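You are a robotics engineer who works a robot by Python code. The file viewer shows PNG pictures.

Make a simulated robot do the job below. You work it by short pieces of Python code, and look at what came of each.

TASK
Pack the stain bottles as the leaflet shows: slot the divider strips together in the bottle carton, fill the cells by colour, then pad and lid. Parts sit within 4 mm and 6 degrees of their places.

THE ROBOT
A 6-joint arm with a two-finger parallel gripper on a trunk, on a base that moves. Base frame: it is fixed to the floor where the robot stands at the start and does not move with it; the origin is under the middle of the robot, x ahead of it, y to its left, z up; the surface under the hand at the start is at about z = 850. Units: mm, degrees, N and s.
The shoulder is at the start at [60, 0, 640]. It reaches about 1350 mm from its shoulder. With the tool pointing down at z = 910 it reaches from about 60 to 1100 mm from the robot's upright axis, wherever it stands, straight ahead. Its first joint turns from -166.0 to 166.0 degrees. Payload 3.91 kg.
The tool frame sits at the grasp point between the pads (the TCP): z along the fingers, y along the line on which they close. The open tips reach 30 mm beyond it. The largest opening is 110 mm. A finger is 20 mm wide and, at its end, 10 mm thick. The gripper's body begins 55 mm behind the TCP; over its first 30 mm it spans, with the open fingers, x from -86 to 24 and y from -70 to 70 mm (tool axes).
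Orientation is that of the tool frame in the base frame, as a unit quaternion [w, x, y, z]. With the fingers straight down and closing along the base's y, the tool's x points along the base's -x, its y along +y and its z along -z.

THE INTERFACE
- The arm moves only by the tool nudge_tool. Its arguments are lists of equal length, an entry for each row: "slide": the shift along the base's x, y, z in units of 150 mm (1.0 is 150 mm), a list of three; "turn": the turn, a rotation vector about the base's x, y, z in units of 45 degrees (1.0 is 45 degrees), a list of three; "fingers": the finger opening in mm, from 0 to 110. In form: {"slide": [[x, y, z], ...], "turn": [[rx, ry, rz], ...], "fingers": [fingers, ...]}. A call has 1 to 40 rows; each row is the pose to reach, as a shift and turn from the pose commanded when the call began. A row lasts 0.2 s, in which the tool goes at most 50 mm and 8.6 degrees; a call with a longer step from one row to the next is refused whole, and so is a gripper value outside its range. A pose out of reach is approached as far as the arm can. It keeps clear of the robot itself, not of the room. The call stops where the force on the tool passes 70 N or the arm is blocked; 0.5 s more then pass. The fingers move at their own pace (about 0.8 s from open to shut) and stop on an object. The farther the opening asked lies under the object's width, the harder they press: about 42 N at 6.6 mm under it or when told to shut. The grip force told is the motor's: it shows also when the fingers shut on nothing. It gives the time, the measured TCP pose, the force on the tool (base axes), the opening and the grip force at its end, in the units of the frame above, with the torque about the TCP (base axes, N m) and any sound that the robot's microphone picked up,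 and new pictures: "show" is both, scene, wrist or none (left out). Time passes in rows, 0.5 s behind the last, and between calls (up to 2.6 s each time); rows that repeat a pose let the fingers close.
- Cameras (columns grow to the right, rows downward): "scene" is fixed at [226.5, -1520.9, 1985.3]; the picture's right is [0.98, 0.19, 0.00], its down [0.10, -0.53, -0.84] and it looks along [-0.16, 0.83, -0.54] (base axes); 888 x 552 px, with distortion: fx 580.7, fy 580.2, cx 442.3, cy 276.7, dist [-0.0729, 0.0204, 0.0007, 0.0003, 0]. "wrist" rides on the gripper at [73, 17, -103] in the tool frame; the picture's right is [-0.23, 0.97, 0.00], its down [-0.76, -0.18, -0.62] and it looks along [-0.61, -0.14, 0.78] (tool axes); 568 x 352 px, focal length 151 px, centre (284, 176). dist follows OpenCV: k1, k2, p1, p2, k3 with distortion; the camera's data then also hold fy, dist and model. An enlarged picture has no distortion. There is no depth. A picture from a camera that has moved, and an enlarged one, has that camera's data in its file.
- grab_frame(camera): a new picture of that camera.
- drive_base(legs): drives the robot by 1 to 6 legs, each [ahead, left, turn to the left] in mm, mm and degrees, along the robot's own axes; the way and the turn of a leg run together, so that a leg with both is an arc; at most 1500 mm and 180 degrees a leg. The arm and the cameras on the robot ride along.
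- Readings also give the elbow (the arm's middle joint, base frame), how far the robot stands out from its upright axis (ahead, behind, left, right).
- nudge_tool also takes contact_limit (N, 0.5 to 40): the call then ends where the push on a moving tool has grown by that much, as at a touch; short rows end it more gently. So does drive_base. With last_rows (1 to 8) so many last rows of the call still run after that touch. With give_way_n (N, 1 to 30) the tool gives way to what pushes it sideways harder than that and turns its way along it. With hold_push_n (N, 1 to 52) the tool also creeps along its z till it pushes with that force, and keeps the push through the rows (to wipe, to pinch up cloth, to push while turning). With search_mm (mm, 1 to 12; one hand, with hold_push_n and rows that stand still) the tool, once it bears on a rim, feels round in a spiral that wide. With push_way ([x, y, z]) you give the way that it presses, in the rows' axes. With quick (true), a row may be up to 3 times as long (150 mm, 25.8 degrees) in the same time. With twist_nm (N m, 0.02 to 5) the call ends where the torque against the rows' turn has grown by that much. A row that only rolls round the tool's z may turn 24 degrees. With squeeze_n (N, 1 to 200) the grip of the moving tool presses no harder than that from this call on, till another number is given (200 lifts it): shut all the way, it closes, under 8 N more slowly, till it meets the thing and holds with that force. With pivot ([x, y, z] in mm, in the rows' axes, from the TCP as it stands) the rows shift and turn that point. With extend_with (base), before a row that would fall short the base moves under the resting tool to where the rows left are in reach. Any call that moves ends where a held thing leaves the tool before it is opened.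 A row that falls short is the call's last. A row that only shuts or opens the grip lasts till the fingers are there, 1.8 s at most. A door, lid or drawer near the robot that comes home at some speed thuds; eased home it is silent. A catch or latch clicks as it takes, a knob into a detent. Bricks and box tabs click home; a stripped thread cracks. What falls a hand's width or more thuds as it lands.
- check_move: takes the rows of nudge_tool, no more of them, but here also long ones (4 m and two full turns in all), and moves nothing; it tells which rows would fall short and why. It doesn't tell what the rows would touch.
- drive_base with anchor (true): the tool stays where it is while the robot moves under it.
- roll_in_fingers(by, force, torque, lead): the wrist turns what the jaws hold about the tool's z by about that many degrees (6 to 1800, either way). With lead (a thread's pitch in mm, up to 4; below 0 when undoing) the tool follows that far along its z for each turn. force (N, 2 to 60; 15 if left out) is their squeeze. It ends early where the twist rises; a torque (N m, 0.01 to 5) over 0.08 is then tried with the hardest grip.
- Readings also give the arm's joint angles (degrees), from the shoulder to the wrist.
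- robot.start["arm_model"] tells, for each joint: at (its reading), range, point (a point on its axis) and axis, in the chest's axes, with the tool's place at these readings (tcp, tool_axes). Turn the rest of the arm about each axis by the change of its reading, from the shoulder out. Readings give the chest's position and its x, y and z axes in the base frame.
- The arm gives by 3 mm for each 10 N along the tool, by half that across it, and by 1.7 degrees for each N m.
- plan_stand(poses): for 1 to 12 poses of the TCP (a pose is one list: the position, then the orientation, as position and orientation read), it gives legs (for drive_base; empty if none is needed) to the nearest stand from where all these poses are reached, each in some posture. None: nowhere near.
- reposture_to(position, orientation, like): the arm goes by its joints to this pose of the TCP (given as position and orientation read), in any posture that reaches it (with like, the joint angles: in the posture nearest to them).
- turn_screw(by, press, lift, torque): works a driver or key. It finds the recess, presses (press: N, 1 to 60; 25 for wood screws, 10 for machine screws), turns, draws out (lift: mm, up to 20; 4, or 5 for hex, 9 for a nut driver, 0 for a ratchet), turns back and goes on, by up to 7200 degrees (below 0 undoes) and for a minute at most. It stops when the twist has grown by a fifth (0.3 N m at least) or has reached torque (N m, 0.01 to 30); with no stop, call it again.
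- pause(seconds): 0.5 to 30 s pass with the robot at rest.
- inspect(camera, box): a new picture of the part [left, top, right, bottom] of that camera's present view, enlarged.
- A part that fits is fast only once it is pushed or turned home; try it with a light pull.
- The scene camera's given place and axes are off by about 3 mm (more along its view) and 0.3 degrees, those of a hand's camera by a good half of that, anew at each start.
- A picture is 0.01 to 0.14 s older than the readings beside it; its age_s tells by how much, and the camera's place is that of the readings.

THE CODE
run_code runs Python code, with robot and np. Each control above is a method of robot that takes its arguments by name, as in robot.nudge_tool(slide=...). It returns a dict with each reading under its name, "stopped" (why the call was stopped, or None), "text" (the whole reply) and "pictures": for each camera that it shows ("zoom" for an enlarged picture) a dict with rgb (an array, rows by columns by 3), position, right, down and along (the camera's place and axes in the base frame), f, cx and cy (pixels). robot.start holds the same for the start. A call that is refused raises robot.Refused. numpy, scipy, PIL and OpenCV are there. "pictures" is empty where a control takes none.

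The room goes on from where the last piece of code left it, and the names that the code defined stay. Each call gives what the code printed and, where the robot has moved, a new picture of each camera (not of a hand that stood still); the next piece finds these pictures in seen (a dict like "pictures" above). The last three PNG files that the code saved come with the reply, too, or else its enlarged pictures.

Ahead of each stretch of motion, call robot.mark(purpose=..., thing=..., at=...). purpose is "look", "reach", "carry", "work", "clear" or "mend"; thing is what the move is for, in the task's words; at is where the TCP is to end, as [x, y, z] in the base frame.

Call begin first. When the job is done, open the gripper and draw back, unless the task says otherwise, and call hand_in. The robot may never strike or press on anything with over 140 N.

Request:
begin()

```text
The code runs in /workdir/runs/start0.
time_s: 0.0
position: [465.6, 358.0, 1098.8]
orientation: [0.0, 0.0, 1.0, 0.0]
wrist_force: [-0.3, -0.6, -0.1]
moment: [0.02, -0.02, -0.02]
finger_gap: 110.0
gripper_force: 0.2
joint angles: [-41.5, -5.1, 0.0, 92.5, 0.0, 92.6, 41.5]
elbow: [54.5, -3.8, 1235.3]
robot x, y, heading: [4.3, 0.8, 0.1]
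stands out: [591.0, 305.0, 428.0, 305.0]
chest position: [61.2, 0.1, 640.8]
chest axes: [[1.0, 0.0, -0.0022], [0.0, 1.0, -0.0011], [0.0022, 0.0011, 1.0]]
at 0 s; pictures: scene, wrist
```

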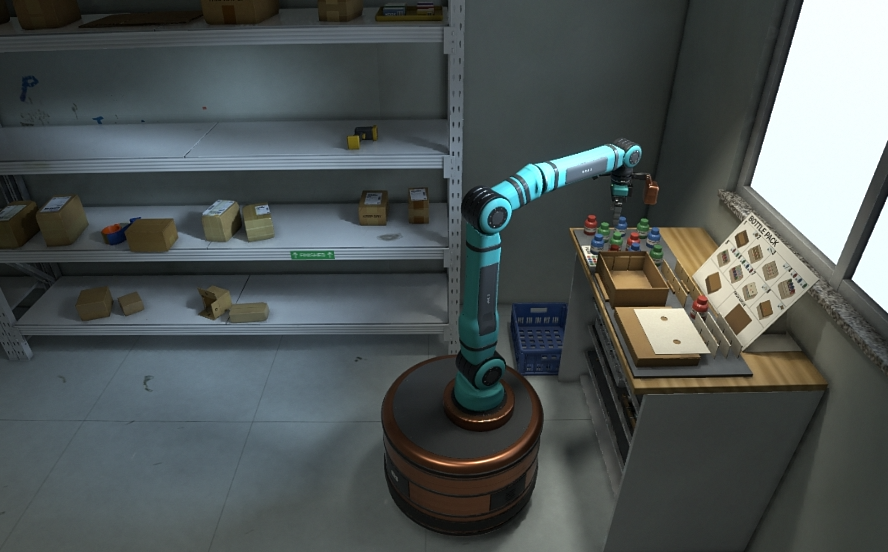

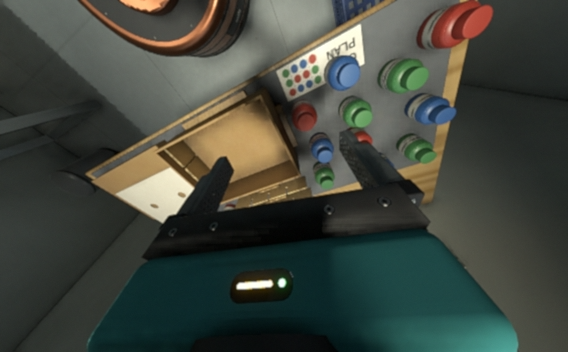

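```python
from PIL import Image
import cv2
def sv(p,name):
    Image.fromarray(np.asarray(p['rgb']).astype(np.uint8)).save(name)
print(robot.start.keys())
print(robot.start['arm_model'])
r=robot.inspect(camera='scene',box=[680,205,830,355]); z=r['pictures']['zoom']; print({k:v for k,v in z.items() if k!='rgb'}, z['rgb'].shape); sv(z,'leaf.png'); zl=z
r=robot.inspect(camera='scene',box=[570,200,720,310]); z=r['pictures']['zoom']; sv(z,'a.png'); za=z
r=robot.inspect(camera='scene',box=[605,275,765,390]); z=r['pictures']['zoom']; sv(z,'b.png'); zb=z
print(r['text'])
```

```text
dict_keys(['stopped', 'text', 'time_s', 'position', 'orientation', 'wrist_force', 'moment', 'finger_gap', 'gripper_force', 'joint angles', 'elbow', 'robot x, y, heading', 'stands out', 'chest position', 'chest axes', 'pictures', 'arm_model'])
{'at': [-41.51, -5.1, 0.0, 92.46, -0.04, 92.59, 41.51], 'range': [[-164.0, 164.0], [-84.0, 118.0], [0.0, 0.0], [2.0, 147.0], [-164.0, 164.0], [-115.0, 115.0], [-172.0, 172.0]], 'point': [[-1.1, -0.5, -149.3], [-1.4, -0.7, 0.7], [-13.6, -11.4, 177.7], [-7.7, -5.8, 595.2], [121.6, 108.7, 649.9], [399.9, 355.0, 667.9], [400.1, 355.1, 597.9]], 'axis': [[0.0022, 0.0011, -1.0], [-0.6627, 0.7489, -0.0006], [0.0, 0.0, 0.0], [-0.6627, 0.7489, -0.0006], [0.748, 0.662, 0.0484], [-0.6627, 0.7489, -0.0014], [0.0034, 0.0011, -1.0]], 'slides': [False, False, False, False, False, False, False], 'tcp': [400.6, 355.2, 462.9], 'tool_axes': [[-1.0, 0.0001, -0.0034], [0.0001, 1.0, 0.0011], [0.0034, 0.0011, -1.0]]}
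{'position': array([  226.5, -1520.9,  1985.3]), 'right': array([0.9815, 0.1916, 0.    ]), 'down': array([ 0.1036, -0.5305, -0.8413]), 'along': array([-0.1612,  0.8258, -0.5405]), 'f': 2060.3, 'cx': -692.0, 'cy': 263.2, 'age_s': 0.078} (549, 888, 3)
4.66 times; it has an f, cx and cy of its own
at 0 s; pictures: leaf.png, a.png, b.png
```

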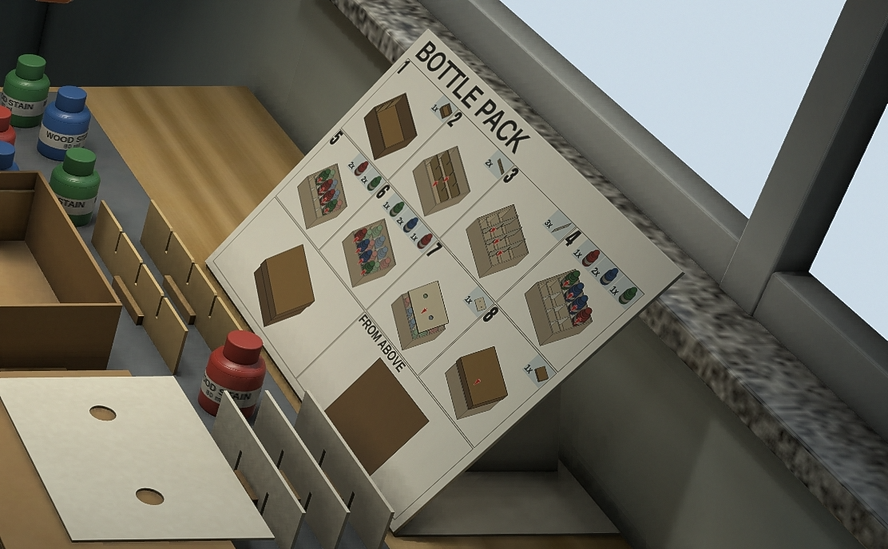

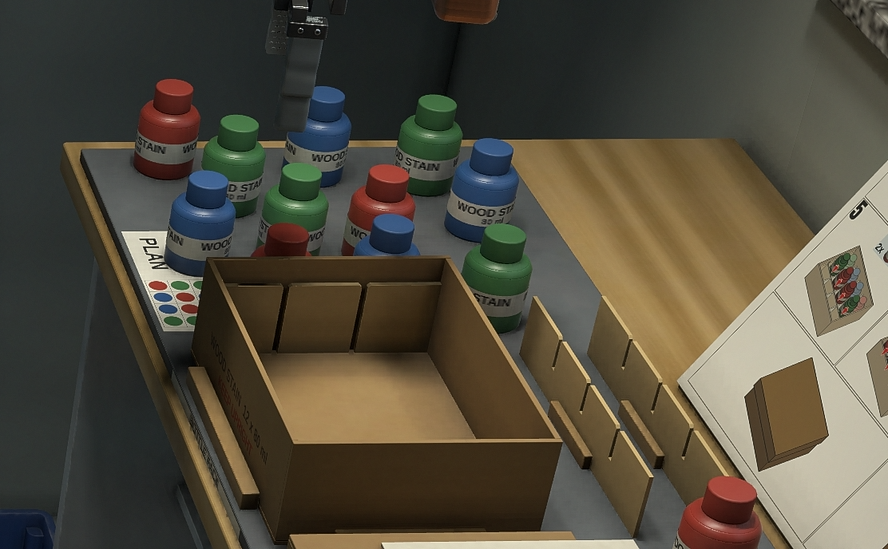

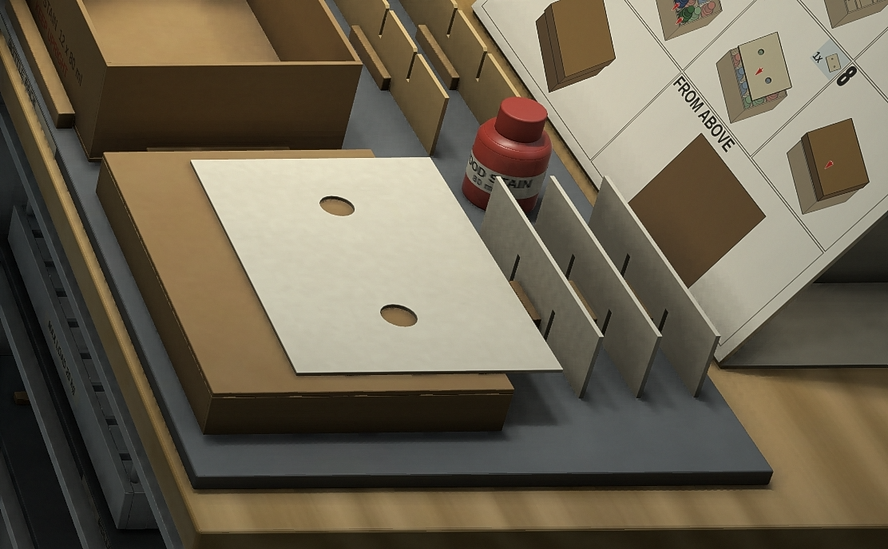

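```python
def zoom(cam,box):
    r=robot.inspect(camera=cam,box=box); return r['pictures']['zoom']
z1=zoom('scene',[690,210,790,290]); sv(z1,'l1.png')
z2=zoom('scene',[725,255,825,335]); sv(z2,'l2.png')
z3=zoom('wrist',[250,0,500,200]); sv(z3,'w1.png')
for z in (z1,z2,z3): print({k:v for k,v in z.items() if k!='rgb'}, z['rgb'].shape)
print({k:v for k,v in robot.start['pictures']['wrist'].items() if k!='rgb'})
print({k:v for k,v in robot.start['pictures']['scene'].items() if k!='rgb'})
```

```text
{'position': array([  226.5, -1520.9,  1985.3]), 'right': array([0.9815, 0.1916, 0.    ]), 'down': array([ 0.1036, -0.5305, -0.8413]), 'along': array([-0.1612,  0.8258, -0.5405]), 'f': 3882.2, 'cx': -1586.8, 'cy': 459.1, 'age_s': 0.078} (549, 888, 3)
{'position': array([  226.5, -1520.9,  1985.3]), 'right': array([0.9815, 0.1916, 0.    ]), 'down': array([ 0.1036, -0.5305, -0.8413]), 'along': array([-0.1612,  0.8258, -0.5405]), 'f': 3866.2, 'cx': -1825.0, 'cy': 150.3, 'age_s': 0.078} (549, 888, 3)
{'position': array([ 392.9,  374. , 1202.2]), 'right': array([ 0.2261,  0.9741, -0.0021]), 'down': array([ 0.7632, -0.1758,  0.6218]), 'along': array([ 0.6053, -0.1422, -0.7831]), 'f': 265.7, 'cx': 123.8, 'cy': 309.8, 'age_s': 0.047} (352, 568, 3)
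{'position': array([ 392.9,  374. , 1202.2]), 'right': array([ 0.2261,  0.9741, -0.0021]), 'down': array([ 0.7632, -0.1758,  0.6218]), 'along': array([ 0.6053, -0.1422, -0.7831]), 'f': 151.0, 'cx': 284.0, 'cy': 176.0, 'age_s': 0.047}
{'position': array([  226.5, -1520.9,  1985.3]), 'right': array([0.9815, 0.1916, 0.    ]), 'down': array([ 0.1036, -0.5305, -0.8413]), 'along': array([-0.1612,  0.8258, -0.5405]), 'f': 580.7, 'cx': 442.3, 'cy': 276.7, 'fy': 580.2, 'dist': array([-0.0729,  0.0204,  0.0007,  0.0003,  0.    ]), 'model': 'radial', 'age_s': 0.078}
at 0 s; pictures: l1.png, l2.png, w1.png
```

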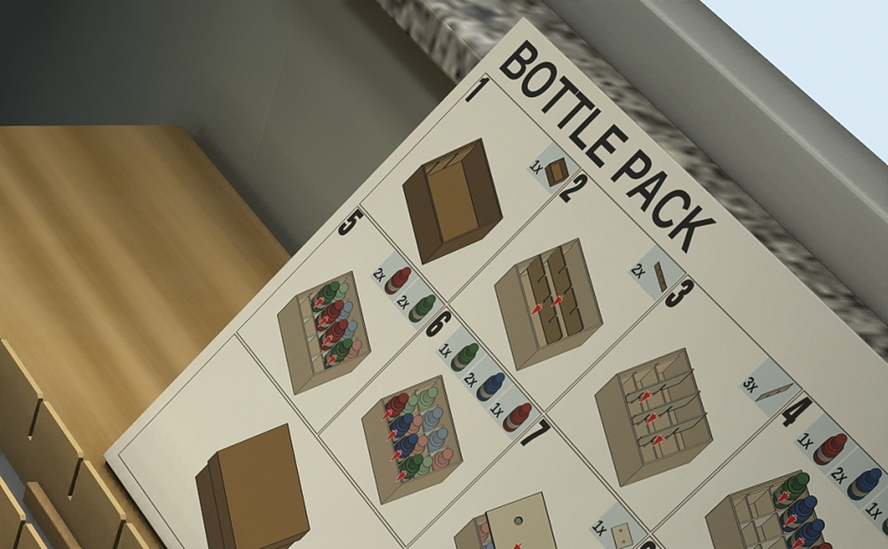

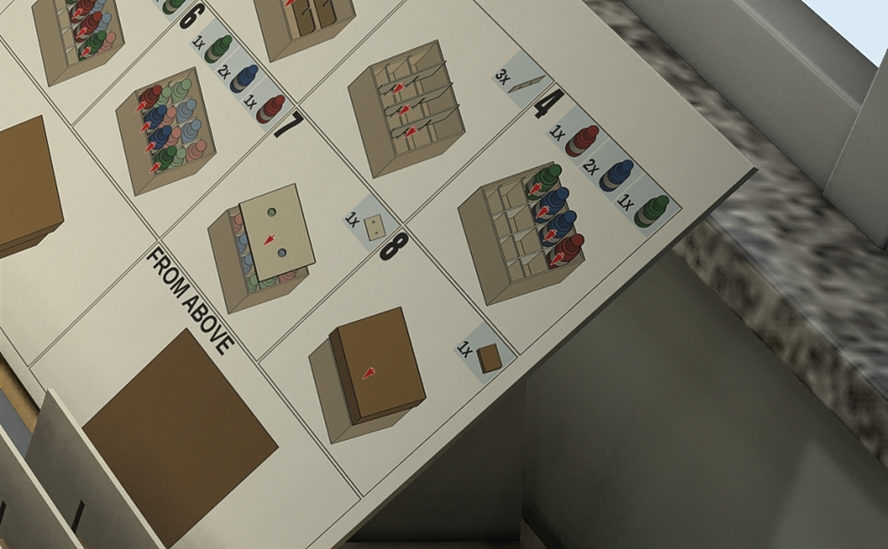

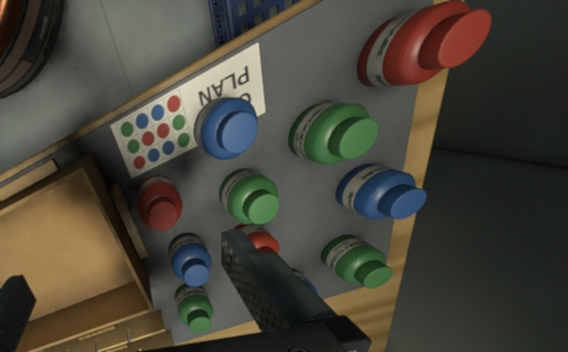

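```python
def ray(c,u,v):
    if c.get('dist') is not None:
        K=np.array([[c['f'],0,c['cx']],[0,c.get('fy',c['f']),c['cy']],[0,0,1]])
        x,y=cv2.undistortPoints(np.array([[[u,v]]],float),K,np.array(c['dist']))[0,0]
    else:
        x=(u-c['cx'])/c['f']; y=(v-c['cy'])/c['f']
    d=np.array(c['along'])+x*np.array(c['right'])+y*np.array(c['down'])
    return np.array(c['position'],float), d/np.linalg.norm(d)
def onz(c,u,v,z):
    o,d=ray(c,u,v); return o+d*(z-o[2])/d[2]
def proj(c,P):
    P=np.asarray(P,float); q=P-np.array(c['position'])
    x=q@np.array(c['right']); y=q@np.array(c['down']); w=q@np.array(c['along'])
    x=x/w;y=y/w
    if c.get('dist') is not None:
        k1,k2,p1,p2,k3=c['dist']; r2=x*x+y*y; s=1+k1*r2+k2*r2*r2+k3*r2**3
        x,y=x*s+2*p1*x*y+p2*(r2+2*x*x), y*s+p1*(r2+2*y*y)+2*p2*x*y
    return np.stack([c['f']*x+c['cx'], c.get('fy',c['f'])*y+c['cy']],-1)
def tri(*obs):
    A=np.zeros((3,3));b=np.zeros(3);rs=[]
    for c,u,v in obs:
        o,d=ray(c,u,v); M=np.eye(3)-np.outer(d,d); A+=M;b+=M@o; rs.append((o,M))
    p=np.linalg.solve(A,b); return p,[round(float(np.linalg.norm(M@(p-o))),1) for o,M in rs]
# leaflet corners in zl
src=np.float32([[430,30],[682,271],[392,533],[206,263]])
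def rect(z):
    pts=[]
    for u,v in src:
        o,d=ray(zl,u,v); pts.append(proj(z,o+d*2000))
    H=cv2.getPerspectiveTransform(np.float32(pts),np.float32([[0,0],[1600,0],[1600,1200],[0,1200]]))
    im=cv2.warpPerspective(np.asarray(z['rgb']).astype(np.uint8),H,(1600,1200),flags=cv2.INTER_CUBIC)
    m=cv2.warpPerspective(np.ones(z['rgb'].shape[:2],np.uint8),H,(1600,1200),flags=cv2.INTER_NEAREST)
    return im,m
im,_=rect(zl)
for z in (z1,z2):
    i2,m=rect(z); m=cv2.erode(m,np.ones((7,7),np.uint8)); im[m>0]=i2[m>0]
Image.fromarray(im).save('leafrect.png')
```

```text
at 0 s; pictures: leafrect.png
```

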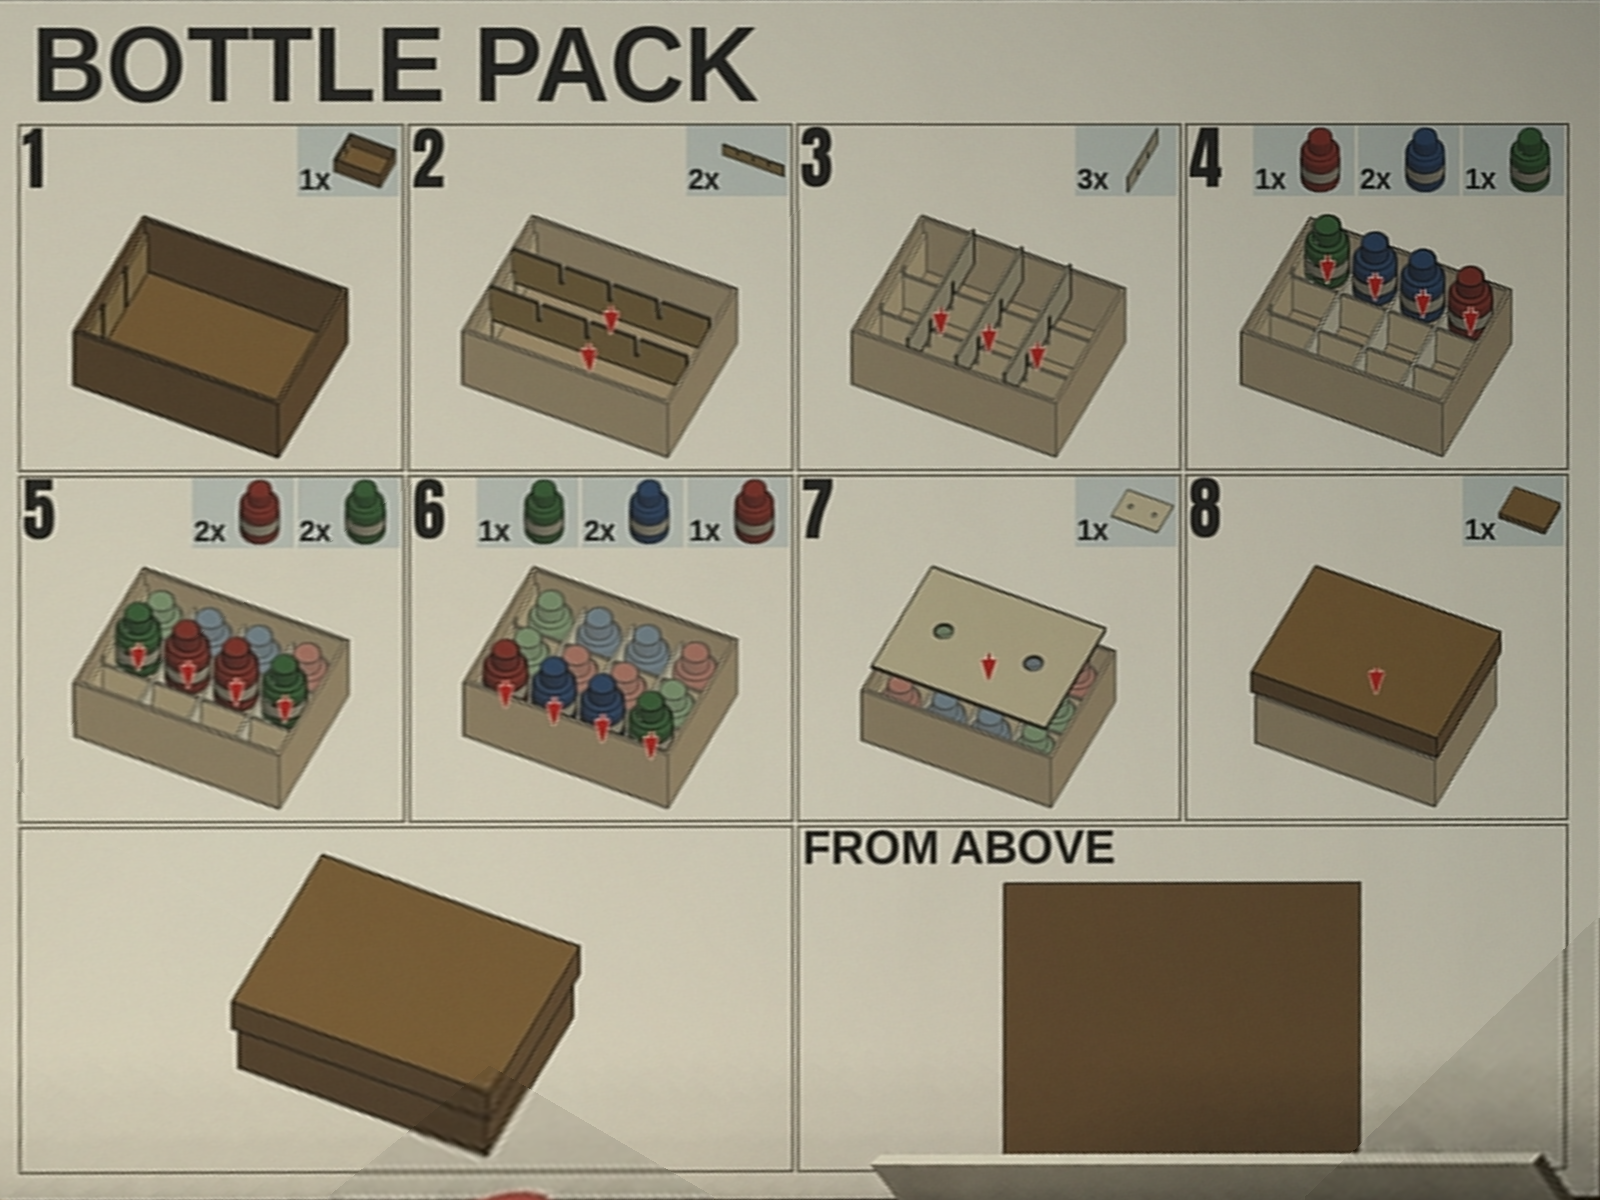

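```python
Z={}
Z['carton']=zoom('scene',[580,235,700,315]); sv(Z['carton'],'c.png')
Z['lid']=zoom('scene',[605,295,735,380]); sv(Z['lid'],'d.png')
Z['strips']=zoom('scene',[650,250,760,370]); sv(Z['strips'],'e.png')
for k,z in Z.items(): print(k,z['f'],z['cx'],z['cy'],z['rgb'].shape)
```

```text
carton 3926.8 -906.9 287.0 (549, 888, 3)
lid 3673.5 -1017.5 -116.6 (549, 888, 3)
strips 2598.8 -751.8 122.6 (549, 888, 3)
at 0 s; pictures: c.png, d.png, e.png
```

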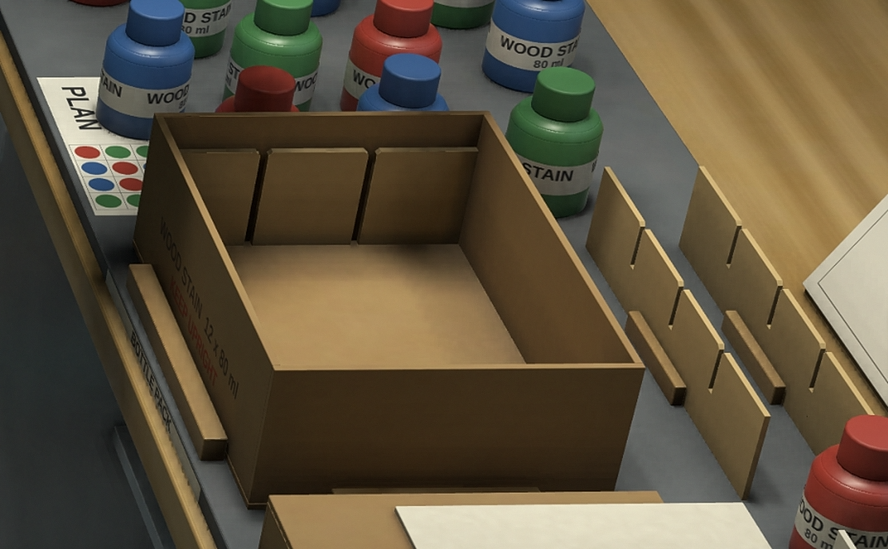

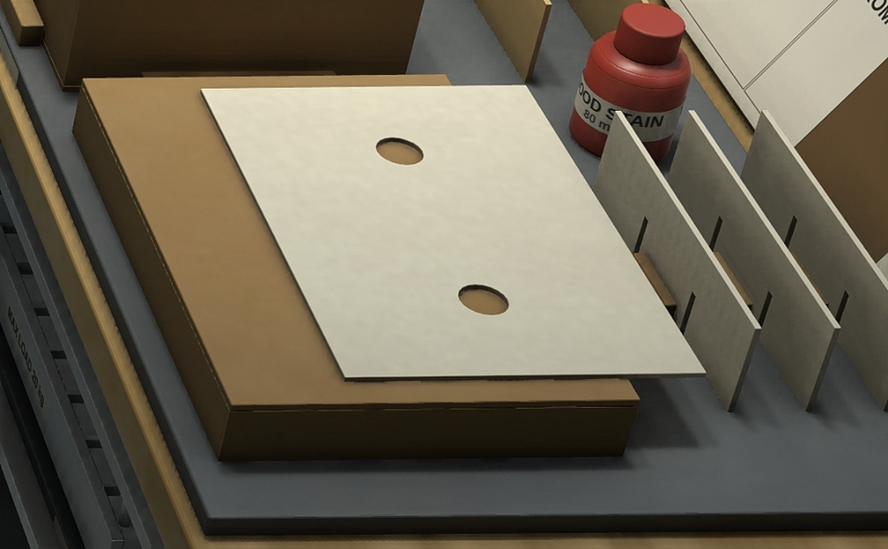

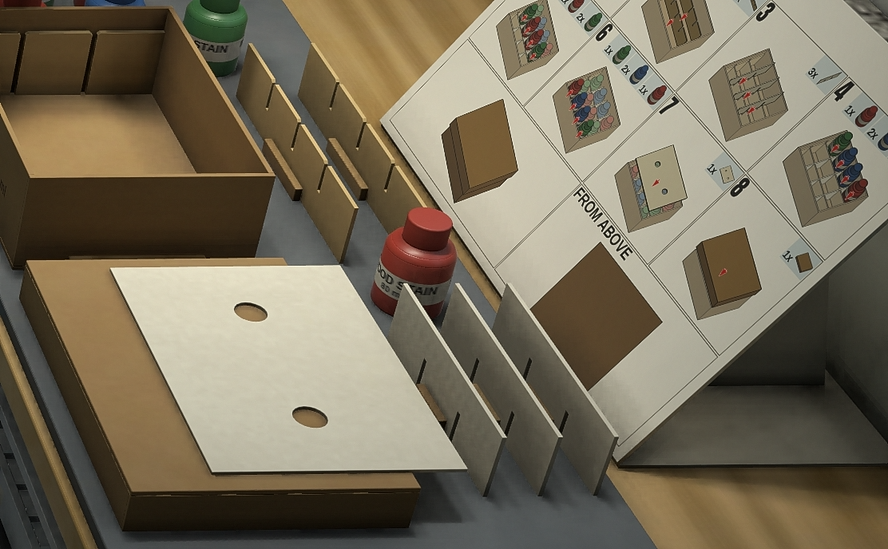

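```python
W={}
W['a']=zoom('wrist',[150,70,320,190]); sv(W['a'],'wa.png')
W['b']=zoom('wrist',[265,15,395,115]); sv(W['b'],'wb.png')
W['c']=zoom('wrist',[70,120,220,230]); sv(W['c'],'wc.png')
c=Z['carton']
for zz in (850,):
  for n,(u,v) in dict(cb_nl=(250,506),mat=(744,497),p1=(38,78),p2=(96,215)).items(): print(n,onz(c,u,v,zz).round(1))
def vert(c,b,t,zb):
    p=onz(c,*b,zb); o,d=ray(c,*t); 
    s=((p-o)[:2]@d[:2])/(d[:2]@d[:2]); q=o+d*s
    return p.round(1),q.round(1)
print('carton corner',vert(c,(250,506),(273,368),850))
print('strip',vert(c,(744,497),(768,416),850))
d=Z['lid']
print('lid',vert(d,(219,461),(229,406),850),vert(d,(623,455),(639,401),850))
print('short',vert(d,(730,411),(758,328),850),vert(d,(809,411),(838,327),850))
```

```text
cb_nl [485. 127. 850.]
mat [724.8 181.6 850. ]
p1 [385.6 540.6 850. ]
p2 [415.9 391.5 850. ]
carton corner (array([485., 127., 850.]), array([483.2, 127.3, 931.4]))
strip (array([724.8, 181.6, 850. ]), array([725.4, 181.4, 898.7]))
lid (array([ 539.5, -159.3,  850. ]), array([ 538.2, -159. ,  882.6])) (array([ 722.3, -119.4,  850. ]), array([ 721.9, -119.3,  882.3]))
short (array([776.8, -77.6, 850. ]), array([776.9, -77.6, 900. ])) (array([813.1, -70.5, 850. ]), array([812.9, -70.4, 900.5]))
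at 0 s; pictures: wa.png, wb.png, wc.png
```

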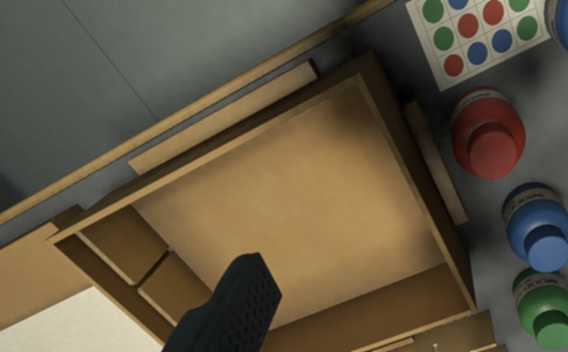

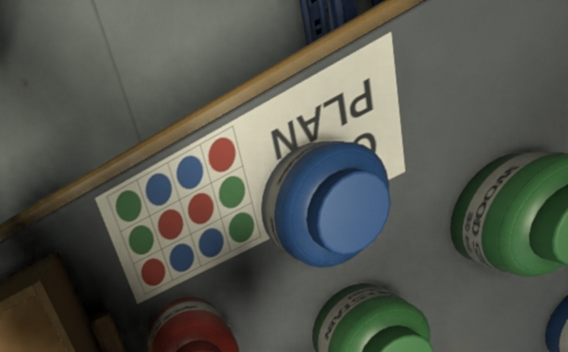

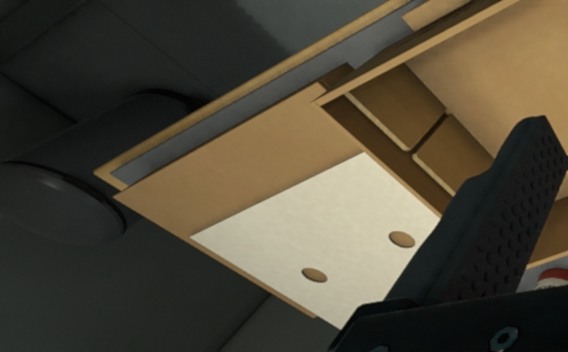

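```python
c=Z['carton'];d=Z['lid'];wa=W['a'];wb=W['b'];wc=W['c']
print('plan corner -x+y',tri((c,38,78),(wb,391,33)))
print('plan corner -x-y',tri((c,96,215),(wb,96,198)))
print('plan red',tri((c,87,152),(wb,222,154)))
print('plan green',tri((c,108,201),(wb,128,205)))
print('carton top -x-y',tri((c,273,368),(wa,47,241)))
print('carton top -x+y',tri((c,155,113),(wa,361,70)))
print('carton top +x+y',tri((c,489,112),(wa,477,316)))
print('hole1',tri((d,400,151),(wc,401,239)))
print('hole2',tri((d,483,299),(wc,314,275)))
print('pad -x+y',tri((d,201,89),(wc,364,153)))
print('pad -x-y',tri((d,345,377),(wc,190,236)))
print('lid -x-y',tri((d,229,405),(wc,113,196)))
print('lid -x+y',tri((d,83,78),(wc,318,83)))
print('blue cap',tri((za,208,180),(wb,355,210)))
```

```text
plan corner -x+y (array([382.11551875, 496.76110532, 874.15106593]), [0.1, 0.1])
plan corner -x-y (array([411.41042644, 355.3940474 , 871.39297525]), [0.9, 0.9])
plan red (array([407.84809127, 420.10793768, 872.77071219]), [0.6, 0.6])
plan green (array([418.00278728, 370.7299566 , 871.80284631]), [0.9, 0.9])
carton top -x-y (array([477.76286814,  99.49648985, 948.83816537]), [1.1, 1.1])
carton top -x+y (array([429.5534357 , 330.62030443, 951.12675347]), [1.7, 1.7])
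carton top +x+y (array([601.23839694, 362.68599783, 951.60315827]), [1.5, 1.5])
hole1 (array([627.77074025,  23.63558786, 904.07867084]), [3.0, 3.0])
hole2 (array([651.39514079, -87.23446957, 903.88947648]), [2.7, 2.7])
pad -x+y (array([537.58624987,  57.70521299, 905.67402743]), [1.5, 1.5])
pad -x-y (array([ 582.859515  , -155.42024965,  903.19300756]), [2.4, 2.4])
lid -x-y (array([ 531.58141864, -180.55221725,  899.96830711]), [1.7, 1.7])
lid -x+y (array([481.22651249,  62.70558369, 901.37108525]), [1.5, 1.5])
blue cap (array([435.35445258, 459.99343938, 945.71891169]), [1.4, 1.4])
at 0 s; pictures: none, as the robot has not moved
```

```python
g=zoom('scene',[585,135,685,235]); Z['g']=g
def draw(c,pts,name,scale=1,lines=()):
    im=np.asarray(c['rgb']).astype(np.uint8).copy()
    if scale!=1: im=cv2.resize(im,None,fx=scale,fy=scale,interpolation=cv2.INTER_CUBIC)
    for p in pts:
        u,v=(proj(c,p)+0.5)*scale-0.5; cv2.circle(im,(int(round(u*16)),int(round(v*16))),32,(255,0,255),-1,cv2.LINE_AA,4)
    for a,b in lines:
        A=(proj(c,a)+0.5)*scale-0.5;B=(proj(c,b)+0.5)*scale-0.5
        cv2.line(im,tuple(int(round(x*16)) for x in A),tuple(int(round(x*16)) for x in B),(255,0,255),1,cv2.LINE_AA,4)
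    Image.fromarray(im).save(name)
T=np.array([465.6,358,1098.8])
pts=[T+[sx*10,sy*yy,-30] for sx in(-1,1) for sy in (-1,1) for yy in (55,65)]+[T]
draw(g,pts,'g.png',2)
w=zoom('wrist',[180,110,420,260]); draw(w,pts,'gw.png',2)
```

```text
at 0 s; pictures: g.png, gw.png
```

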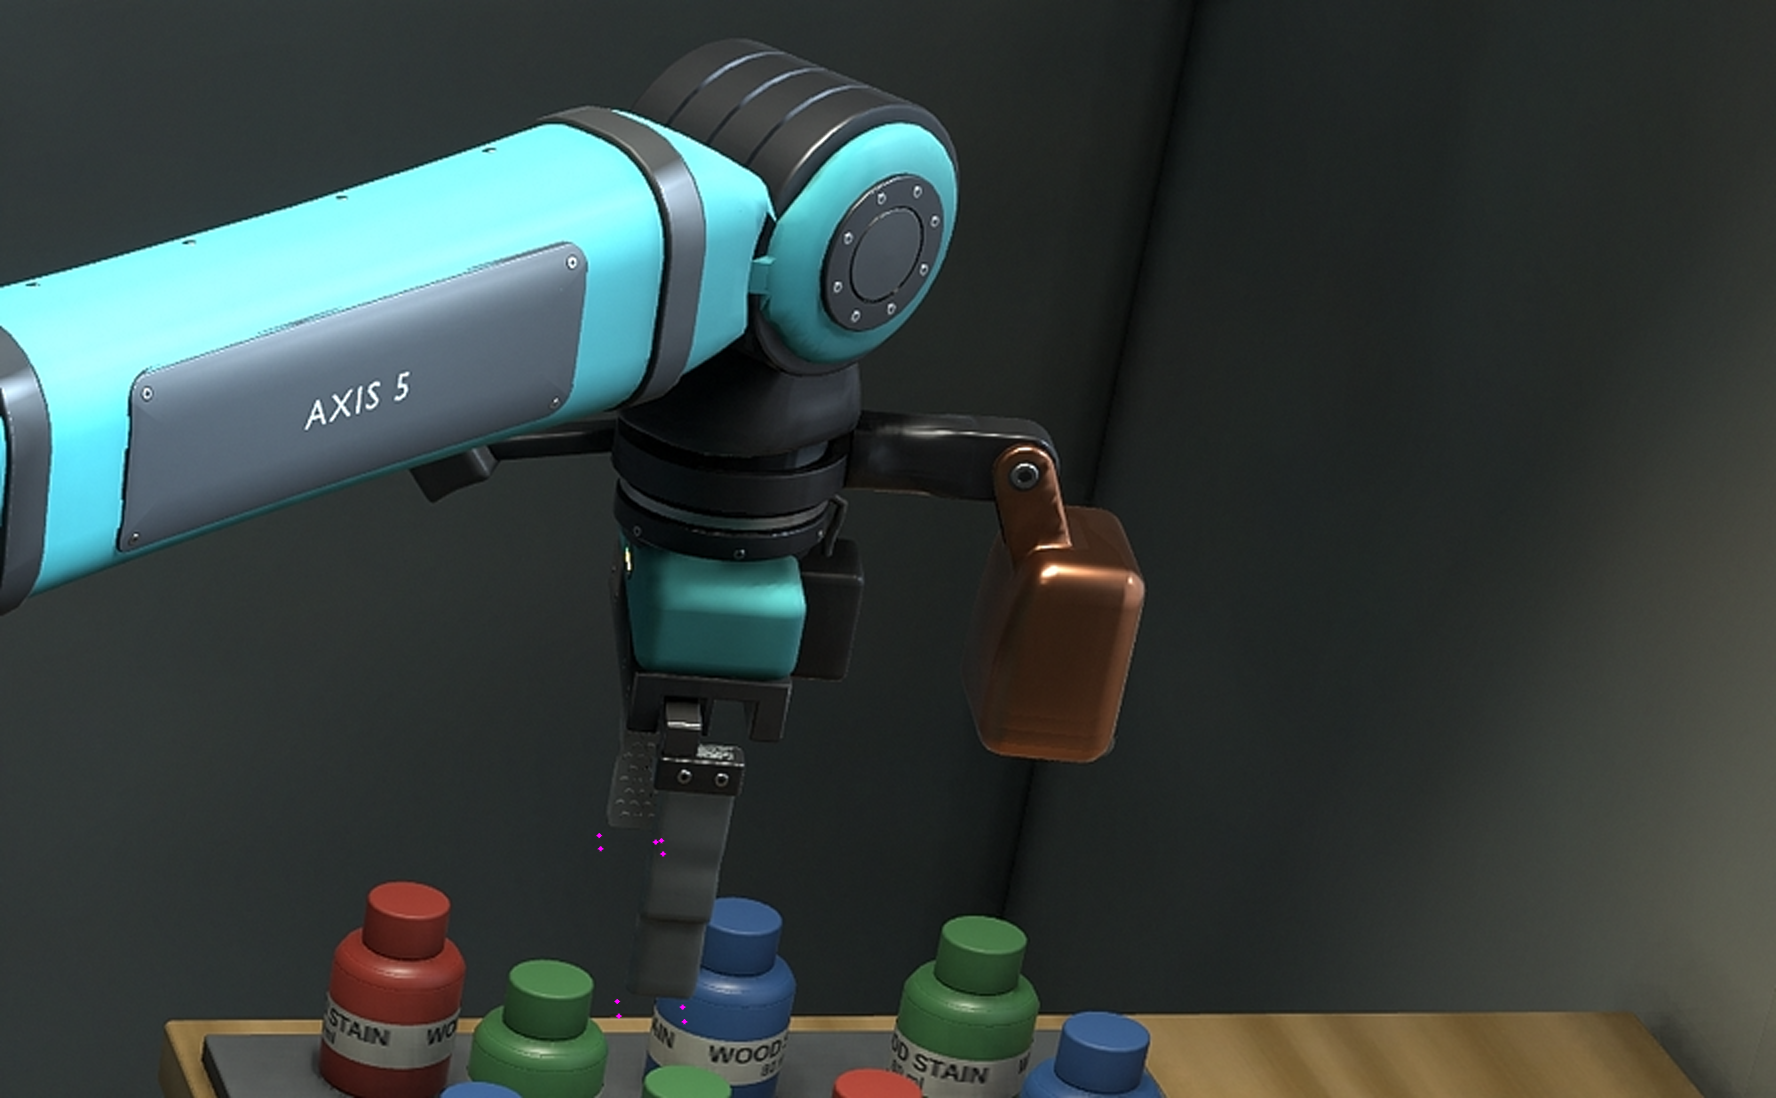

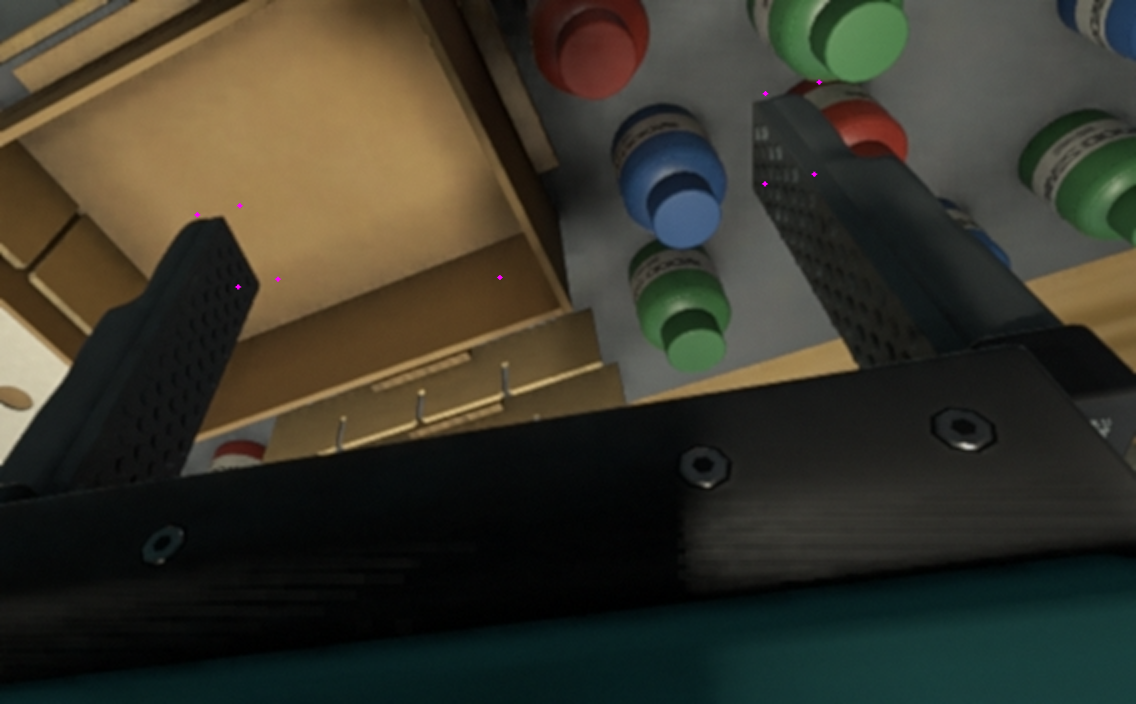

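```python
from scipy.spatial.transform import Rotation as Rot
from scipy.optimize import least_squares
print(robot.start['position'],robot.start['orientation'],g['f'])
def corr(c,rv,dp=(0,0,0)):
    c=dict(c); R=Rot.from_rotvec(rv)
    for k in ('right','down','along'): c[k]=R.apply(np.array(c[k],float))
    c['position']=np.array(c['position'],float)+dp
    return c
obs=[(T+[-10,-65,-30],(630/2,992/2)),(T+[10,-65,-30],(697/2,997/2))]
def f(x):
    cc=corr(g,x); return np.concatenate([proj(cc,P)-uv for P,uv in obs]+[x*100])
srv=least_squares(f,np.zeros(3)).x; print(np.degrees(srv))
S=lambda c:corr(c,srv)
c=S(Z['carton']);d=S(Z['lid'])
print('plan corner -x+y',tri((c,38,78),(wb,391,33)))
print('plan corner -x-y',tri((c,96,215),(wb,96,198)))
print('carton top -x-y',tri((c,273,368),(wa,47,241)))
print('carton top -x+y',tri((c,155,113),(wa,361,70)))
print('carton top +x+y',tri((c,489,112),(wa,477,316)))
print('hole1',tri((d,400,151),(wc,401,239)))
print('hole2',tri((d,483,299),(wc,314,275)))
print('lid -x-y',tri((d,229,405),(wc,113,196)))
print('lid -x+y',tri((d,83,78),(wc,318,83)))
zm=862
P=[onz(c,*uv,zm+80) for uv in [(273,368),(155,113),(489,112),(645,366)]]
print(np.round(P,1))
ex=(P[2]-P[1]+P[3]-P[0]);ey=(P[1]-P[0]+P[2]-P[3]);print(np.linalg.norm(ex)/2,np.linalg.norm(ey)/2,np.degrees(np.arctan2(ex[1],ex[0])),np.degrees(np.arctan2(-ey[0],ey[1])))
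C0=np.mean(P,0); print(C0)
th=np.radians(11.5)
def tob(p): 
    q=np.asarray(p)-C0; return np.array([q[0]*np.cos(th)+q[1]*np.sin(th),-q[0]*np.sin(th)+q[1]*np.cos(th),p[2]]).round(1)
print('long1',tob(onz(c,608,167,zm+48)),tob(onz(c,768,416,zm+48)), vert(c,(744,497),(768,416),zm))
print('long2',tob(onz(c,702,166,zm+48)))
print('slots',[tob(onz(c,*uv,zm+48)) for uv in [(645,228),(684,289),(724,351)]])
for a,b in [((619,111),(758,328)),((692,111),(838,327))]: print('short',tob(onz(d,*a,zm+49)),tob(onz(d,*b,zm+49)))
print('short3',tob(onz(d,765,111,zm+49)))
print('lid',[tob(onz(d,*uv,zm+32)) for uv in [(229,405),(83,78),(446,75),(639,401)]])
print('pad',[tob(onz(d,*uv,zm+35)) for uv in [(345,377),(201,89),(526,86),(706,374)]])
print('holes',[tob(onz(d,*uv,zm+35)) for uv in [(400,151),(376,149),(424,153),(483,299),(458,297),(509,302)]])
L=S(zl); print('leaflet',tob(onz(L,206,263,852)),tob(onz(L,392,533,852)))
print('liner',[tob(onz(c,*uv,zm+3)) for uv in [(250,243),(355,243),(459,243)]])
print('mat',[tob(onz(d,*uv,zm)) for uv in [(208,516)]],'table',tob(onz(d,196,548,850)))
```

```text
[465.6, 358.0, 1098.8] [0.0, 0.0, 1.0, 0.0] 3116.1
[-0.20743708  0.09149432  0.04789221]
plan corner -x+y (array([380.5105071 , 501.65253688, 861.54909045]), [1.1, 1.1])
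plan corner -x-y (array([410.15182491, 354.99899576, 862.25199702]), [0.9, 0.9])
carton top -x-y (array([476.86082674,  94.88745215, 943.97930616]), [1.3, 1.3])
carton top -x+y (array([428.62224796, 329.33976774, 943.06407826]), [0.4, 0.4])
carton top +x+y (array([601.30453106, 361.78718525, 945.57414111]), [2.3, 2.3])
hole1 (array([627.2715669 ,  19.99492613, 899.74652158]), [0.1, 0.1])
hole2 (array([650.78789197, -91.104771  , 900.10211118]), [0.3, 0.3])
lid -x-y (array([ 530.59270201, -185.52493448,  896.55369184]), [0.7, 0.7])
lid -x+y (array([480.25537082,  58.16299372, 896.42967229]), [0.8, 0.8])
[[476.   97.4 942. ]
 [428.5 331.1 942. ]
 [600.3 365.2 942. ]
 [648.9 132.4 942. ]]
175.79190263438184 238.2110533051357 11.331474508959298 11.647733708751753
[538.42466543 231.52387837 942.        ]
long1 [155.3 115.1 910. ] [ 155.7 -115.3  910. ] (array([713.3, 149.7, 862. ]), array([713.9, 149.5, 910.1]))
long2 [205.2 115.6 910. ]
slots [array([154.3,  54.4, 910. ]), array([154.3,  -3.4, 910. ]), array([154.5, -59.4, 910. ])]
short [ 155.5 -208.6  911. ] [ 155.5 -373.7  911. ]
short [ 191.3 -209.   911. ] [ 192.  -373.3  911. ]
short3 [ 227.  -209.3  911. ]
lid [array([ -90.2, -404.3,  894. ]), array([ -91.2, -155.1,  894. ]), array([  92.7, -154.4,  894. ]), array([  94.2, -403.4,  894. ])]
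pad [array([ -34. , -389.3,  897. ]), array([ -36.1, -169.2,  897. ]), array([ 127.5, -168.3,  897. ]), array([ 129.4, -388.8,  897. ])]
holes [array([  46.5, -221.4,  897. ]), array([  35.3, -219.7,  897. ]), array([  57.7, -223.2,  897. ]), array([  47.4, -335. ,  897. ]), array([  36.4, -333.4,  897. ]), array([  58.7, -337.2,  897. ])]
leaflet [262.6  87.3 852. ] [ 263.1 -330.6  852. ]
liner [array([-27.5, 113.2, 865. ]), array([ 28.5, 112.6, 865. ]), array([ 83.9, 112. , 865. ])]
mat [array([-104.7, -441.8,  862. ])] table [-110.1 -449.4  850. ]
at 0 s; pictures: none, as the robot has not moved
```

```python
th=np.radians(11.5); C0=np.array([538.4,231.5,0.])
def B(u,v,z): return np.array([C0[0]+u*np.cos(th)-v*np.sin(th),C0[1]+u*np.sin(th)+v*np.cos(th),z])
def tob(p):
    q=np.asarray(p)-C0; return np.array([q[0]*np.cos(th)+q[1]*np.sin(th),-q[0]*np.sin(th)+q[1]*np.cos(th),p[2]])
def q2R(q): return Rot.from_quat([q[1],q[2],q[3],q[0]])
R0=q2R([0,0,1,0])
def Ry(yaw): return Rot.from_euler('z',yaw+np.degrees(th),degrees=True)*R0   # yaw in bench frame
st={'r':robot.start,'f':110.}
def cur(): r=st['r']; return np.array(r['position'],float),q2R(r['orientation'])
def rep(r):
    p=np.array(r['position']);R=q2R(r['orientation'])
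    e=(Rot.from_euler('z',-th)*R*R0.inv()).as_euler('ZYX',degrees=True)
    F=Rot.from_euler('z',-th).apply(r['wrist_force']);M=Rot.from_euler('z',-th).apply(r['moment'])
    print('t',r['time_s'],'uvz',tob(p).round(2),'ypr',e.round(2),'F',F.round(1),'M',M.round(2),'gap',r['finger_gap'],'grip',r['gripper_force'],'stop',r['stopped'], [ (k,r[k]) for k in r if 'sound' in k or 'heard' in k])
def plan(wps,v=40.,w=7.5,rad=25.,ramp=2.0):
    # wps: list of (pos,Rot or None,fingers or None)
    p0,Rc=cur(); K=[np.r_[p0,0,0,0,st['f']]]
    for p,R,f in wps:
        k=K[-1].copy(); k[:3]=p
        if R is not None: k[3:6]=np.degrees((R*Rc.inv()).as_rotvec())
        if f is not None: k[6]=f
        K.append(k)
    D=[K[0]]
    for i in range(1,len(K)-1):
        a,b,c_=K[i-1],K[i],K[i+1]
        la=np.linalg.norm((b-a)[:3]);lc=np.linalg.norm((c_-b)[:3])
        A=b+(a-b)*min(.5,rad/max(la,1e-6));Cc=b+(c_-b)*min(.5,rad/max(lc,1e-6))
        for t in np.linspace(0,1,12): D.append((1-t)**2*A+2*t*(1-t)*b+t*t*Cc)
    D.append(K[-1]); D=np.array(D)
    dd=np.diff(D,axis=0); ds=np.maximum(np.linalg.norm(dd[:,:3],axis=1)/v,np.linalg.norm(dd[:,3:6],axis=1)/w)+1e-9
    s=np.r_[0,np.cumsum(ds)]; n=max(1,int(np.ceil(s[-1]+ramp)))
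    t=np.arange(n)+.5; vel=np.minimum(1,np.minimum(t,n-t)/max(ramp,1e-6)); ss=np.cumsum(vel)/vel.sum()*s[-1]
    rows=np.stack([np.interp(ss,s,D[:,j]) for j in range(7)],1); rows[:,:3]-=p0
    return rows
def args(rows): return dict(slide=(rows[:,:3]/150).tolist(),turn=(rows[:,3:6]/45).tolist(),fingers=np.clip(rows[:,6],0,110).tolist())
def run(rows,**kw):
    r=robot.nudge_tool(**args(rows),**kw); st['r']=r; st['f']=float(rows[-1,6]); rep(r); return r
def go(wps,v=40.,w=7.5,rad=25.,ramp=2.0,hold=0,**kw):
    rows=plan(wps,v,w,rad,ramp)
    if hold: rows=np.vstack([rows]+[rows[-1:]]*hold)
    return run(rows,**kw)
def grip(f,n=1,**kw): return run(np.array([[0,0,0,0,0,0,f]]*n,float),**kw)
def mark(p,t,at): robot.mark(purpose=p,thing=t,at=[float(round(x,1)) for x in at])
V={}
def snap(name):
    c=robot.grab_frame(camera='wrist')['pictures']['wrist']; V[name]=dict(c=c,r=st['r']); return c
mark('reach','first long divider strip',B(155.5,0,918))
r=go([(B(50,40,1085),Ry(-90),40)])
print(r['text'])
c=snap('v1'); print({k:v for k,v in c.items() if k!='rgb'}); draw(c,[],'v1.png',2)
```

```text
t 4.2 uvz [  49.24   38.86 1087.6 ] ypr [-90.05   0.     0.  ] F [-1.1  0.8  0.5] M [-0.03 -0.   -0.02] gap 39.4 grip 0.0 stop None []
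time_s: 4.2
position: [578.9, 279.4, 1087.6]
orientation: [0.0, 0.633, 0.774, 0.0]
wrist_force: [-1.2, 0.6, 0.5]
moment: [-0.03, -0.01, -0.02]
finger_gap: 39.4
gripper_force: 0.0
joint angles: [-28.3, -0.6, 0.0, 89.1, 0.0, 91.4, 106.8]
elbow: [95.1, 18.2, 1235.8]
joints allow a turn about the tool's z of: [60.0, -270.0]
robot x, y, heading: [4.3, 0.8, 0.1]
stands out: [638.0, 305.0, 381.0, 305.0]
chest position: [61.5, -0.0, 640.8]
chest axes: [[1.0, 0.0, -0.0026], [0.0, 1.0, -0.0009], [0.0026, 0.0009, 1.0]]
{'position': array([ 581.6,  352.4, 1189.8]), 'right': array([ 0.9996, -0.0278, -0.0013]), 'down': array([-0.021, -0.782,  0.623]), 'along': array([-0.0184, -0.6227, -0.7822]), 'f': 151.0, 'cx': 284.0, 'cy': 176.0, 'age_s': 0.041}
at 4 s; pictures: scene, wrist, v1.png
```

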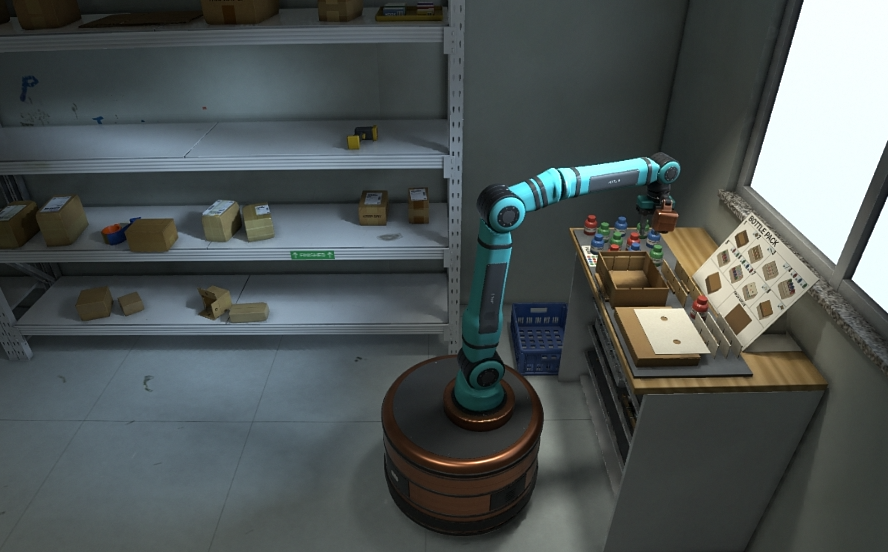

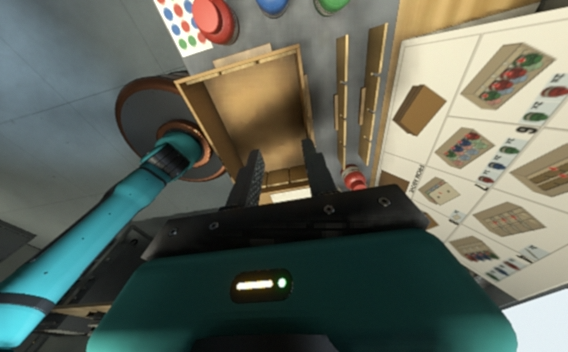

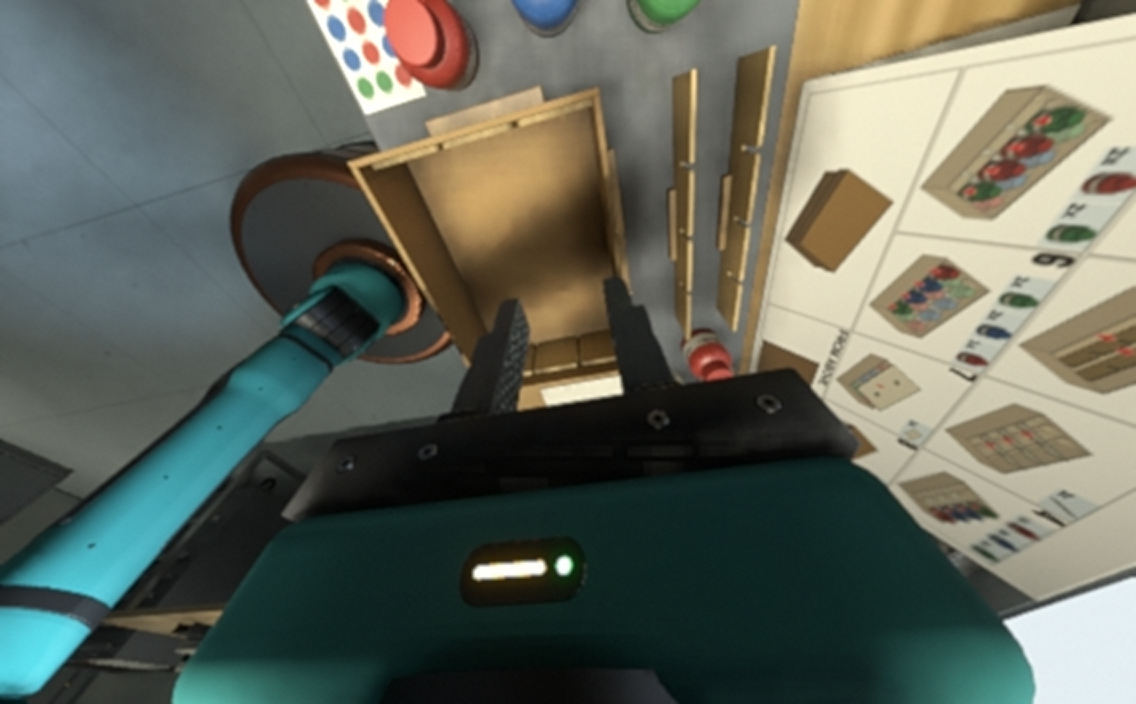

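```python
import time
def mosaic(name,box=(94,0,474,232),k=5):
    base=robot.grab_frame(camera='wrist')['pictures']['wrist']
    x0,y0,x1,y1=box; Wd=int((x1-x0)*k);Hd=int((y1-y0)*k)
    m=dict(base); m['f']=base['f']*k; m['cx']=(base['cx']-x0)*k; m['cy']=(base['cy']-y0)*k
    out=np.zeros((Hd,Wd,3),np.uint8); tw=568/k; thh=352/k
    nx=int(np.ceil((x1-x0-4)/(tw-4)));ny=int(np.ceil((y1-y0-4)/(thh-4))); ps=[]
    for yy in np.linspace(y0,max(y0,y1-thh),ny):
        for xx in np.linspace(x0,max(x0,x1-tw),nx):
            z=zoom('wrist',[float(xx),float(yy),float(xx+tw),float(yy+thh)]); ps.append(z['position'])
            s=m['f']/z['f']; M=np.array([[s,0,m['cx']-s*z['cx']],[0,s,m['cy']-s*z['cy']]])
            im=cv2.warpAffine(np.asarray(z['rgb']).astype(np.uint8),M,(Wd,Hd),flags=cv2.INTER_CUBIC,borderMode=cv2.BORDER_REPLICATE)
            mk=cv2.warpAffine(np.ones(z['rgb'].shape[:2],np.uint8),M,(Wd,Hd),flags=cv2.INTER_NEAREST)
            out[mk>0]=im[mk>0]
    m['rgb']=out; m['r']=st['r']; V[name]=m; Image.fromarray(out).save(name+'.png'); return m
t0=time.time(); m=mosaic('m1',(160,10,400,210),6); print(time.time()-t0, m['rgb'].shape)
z=zoom('wrist',[200,100,300,162]); print(z['f'],z['cx'],z['cy'],z['position'],z['right'])
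def camtool(c,r):
    R=q2R(r['orientation']).inv(); return R.apply(np.array(c['position'])-r['position']).round(2),[R.apply(c[k]).round(4) for k in ('right','down','along')]
print(camtool(robot.start['pictures']['wrist'],robot.start)); print(camtool(m,st['r']))
```

```text
6.325682640075684 (1200, 1440, 3)
857.2 477.0 431.5 [ 581.6  352.4 1189.8] [ 0.9996 -0.0278 -0.0013]
(array([  72.7,   16. , -103.4]), [array([-0.2261,  0.9741,  0.0021]), array([-0.7632, -0.1758, -0.6218]), array([-0.6053, -0.1422,  0.7831])])
(array([  71.01,   17.13, -102.2 ]), [array([-0.2256,  0.9742,  0.0013]), array([-0.7623, -0.1758, -0.623 ]), array([-0.6067, -0.1416,  0.7822])])
at 4 s; pictures: m1.png
```

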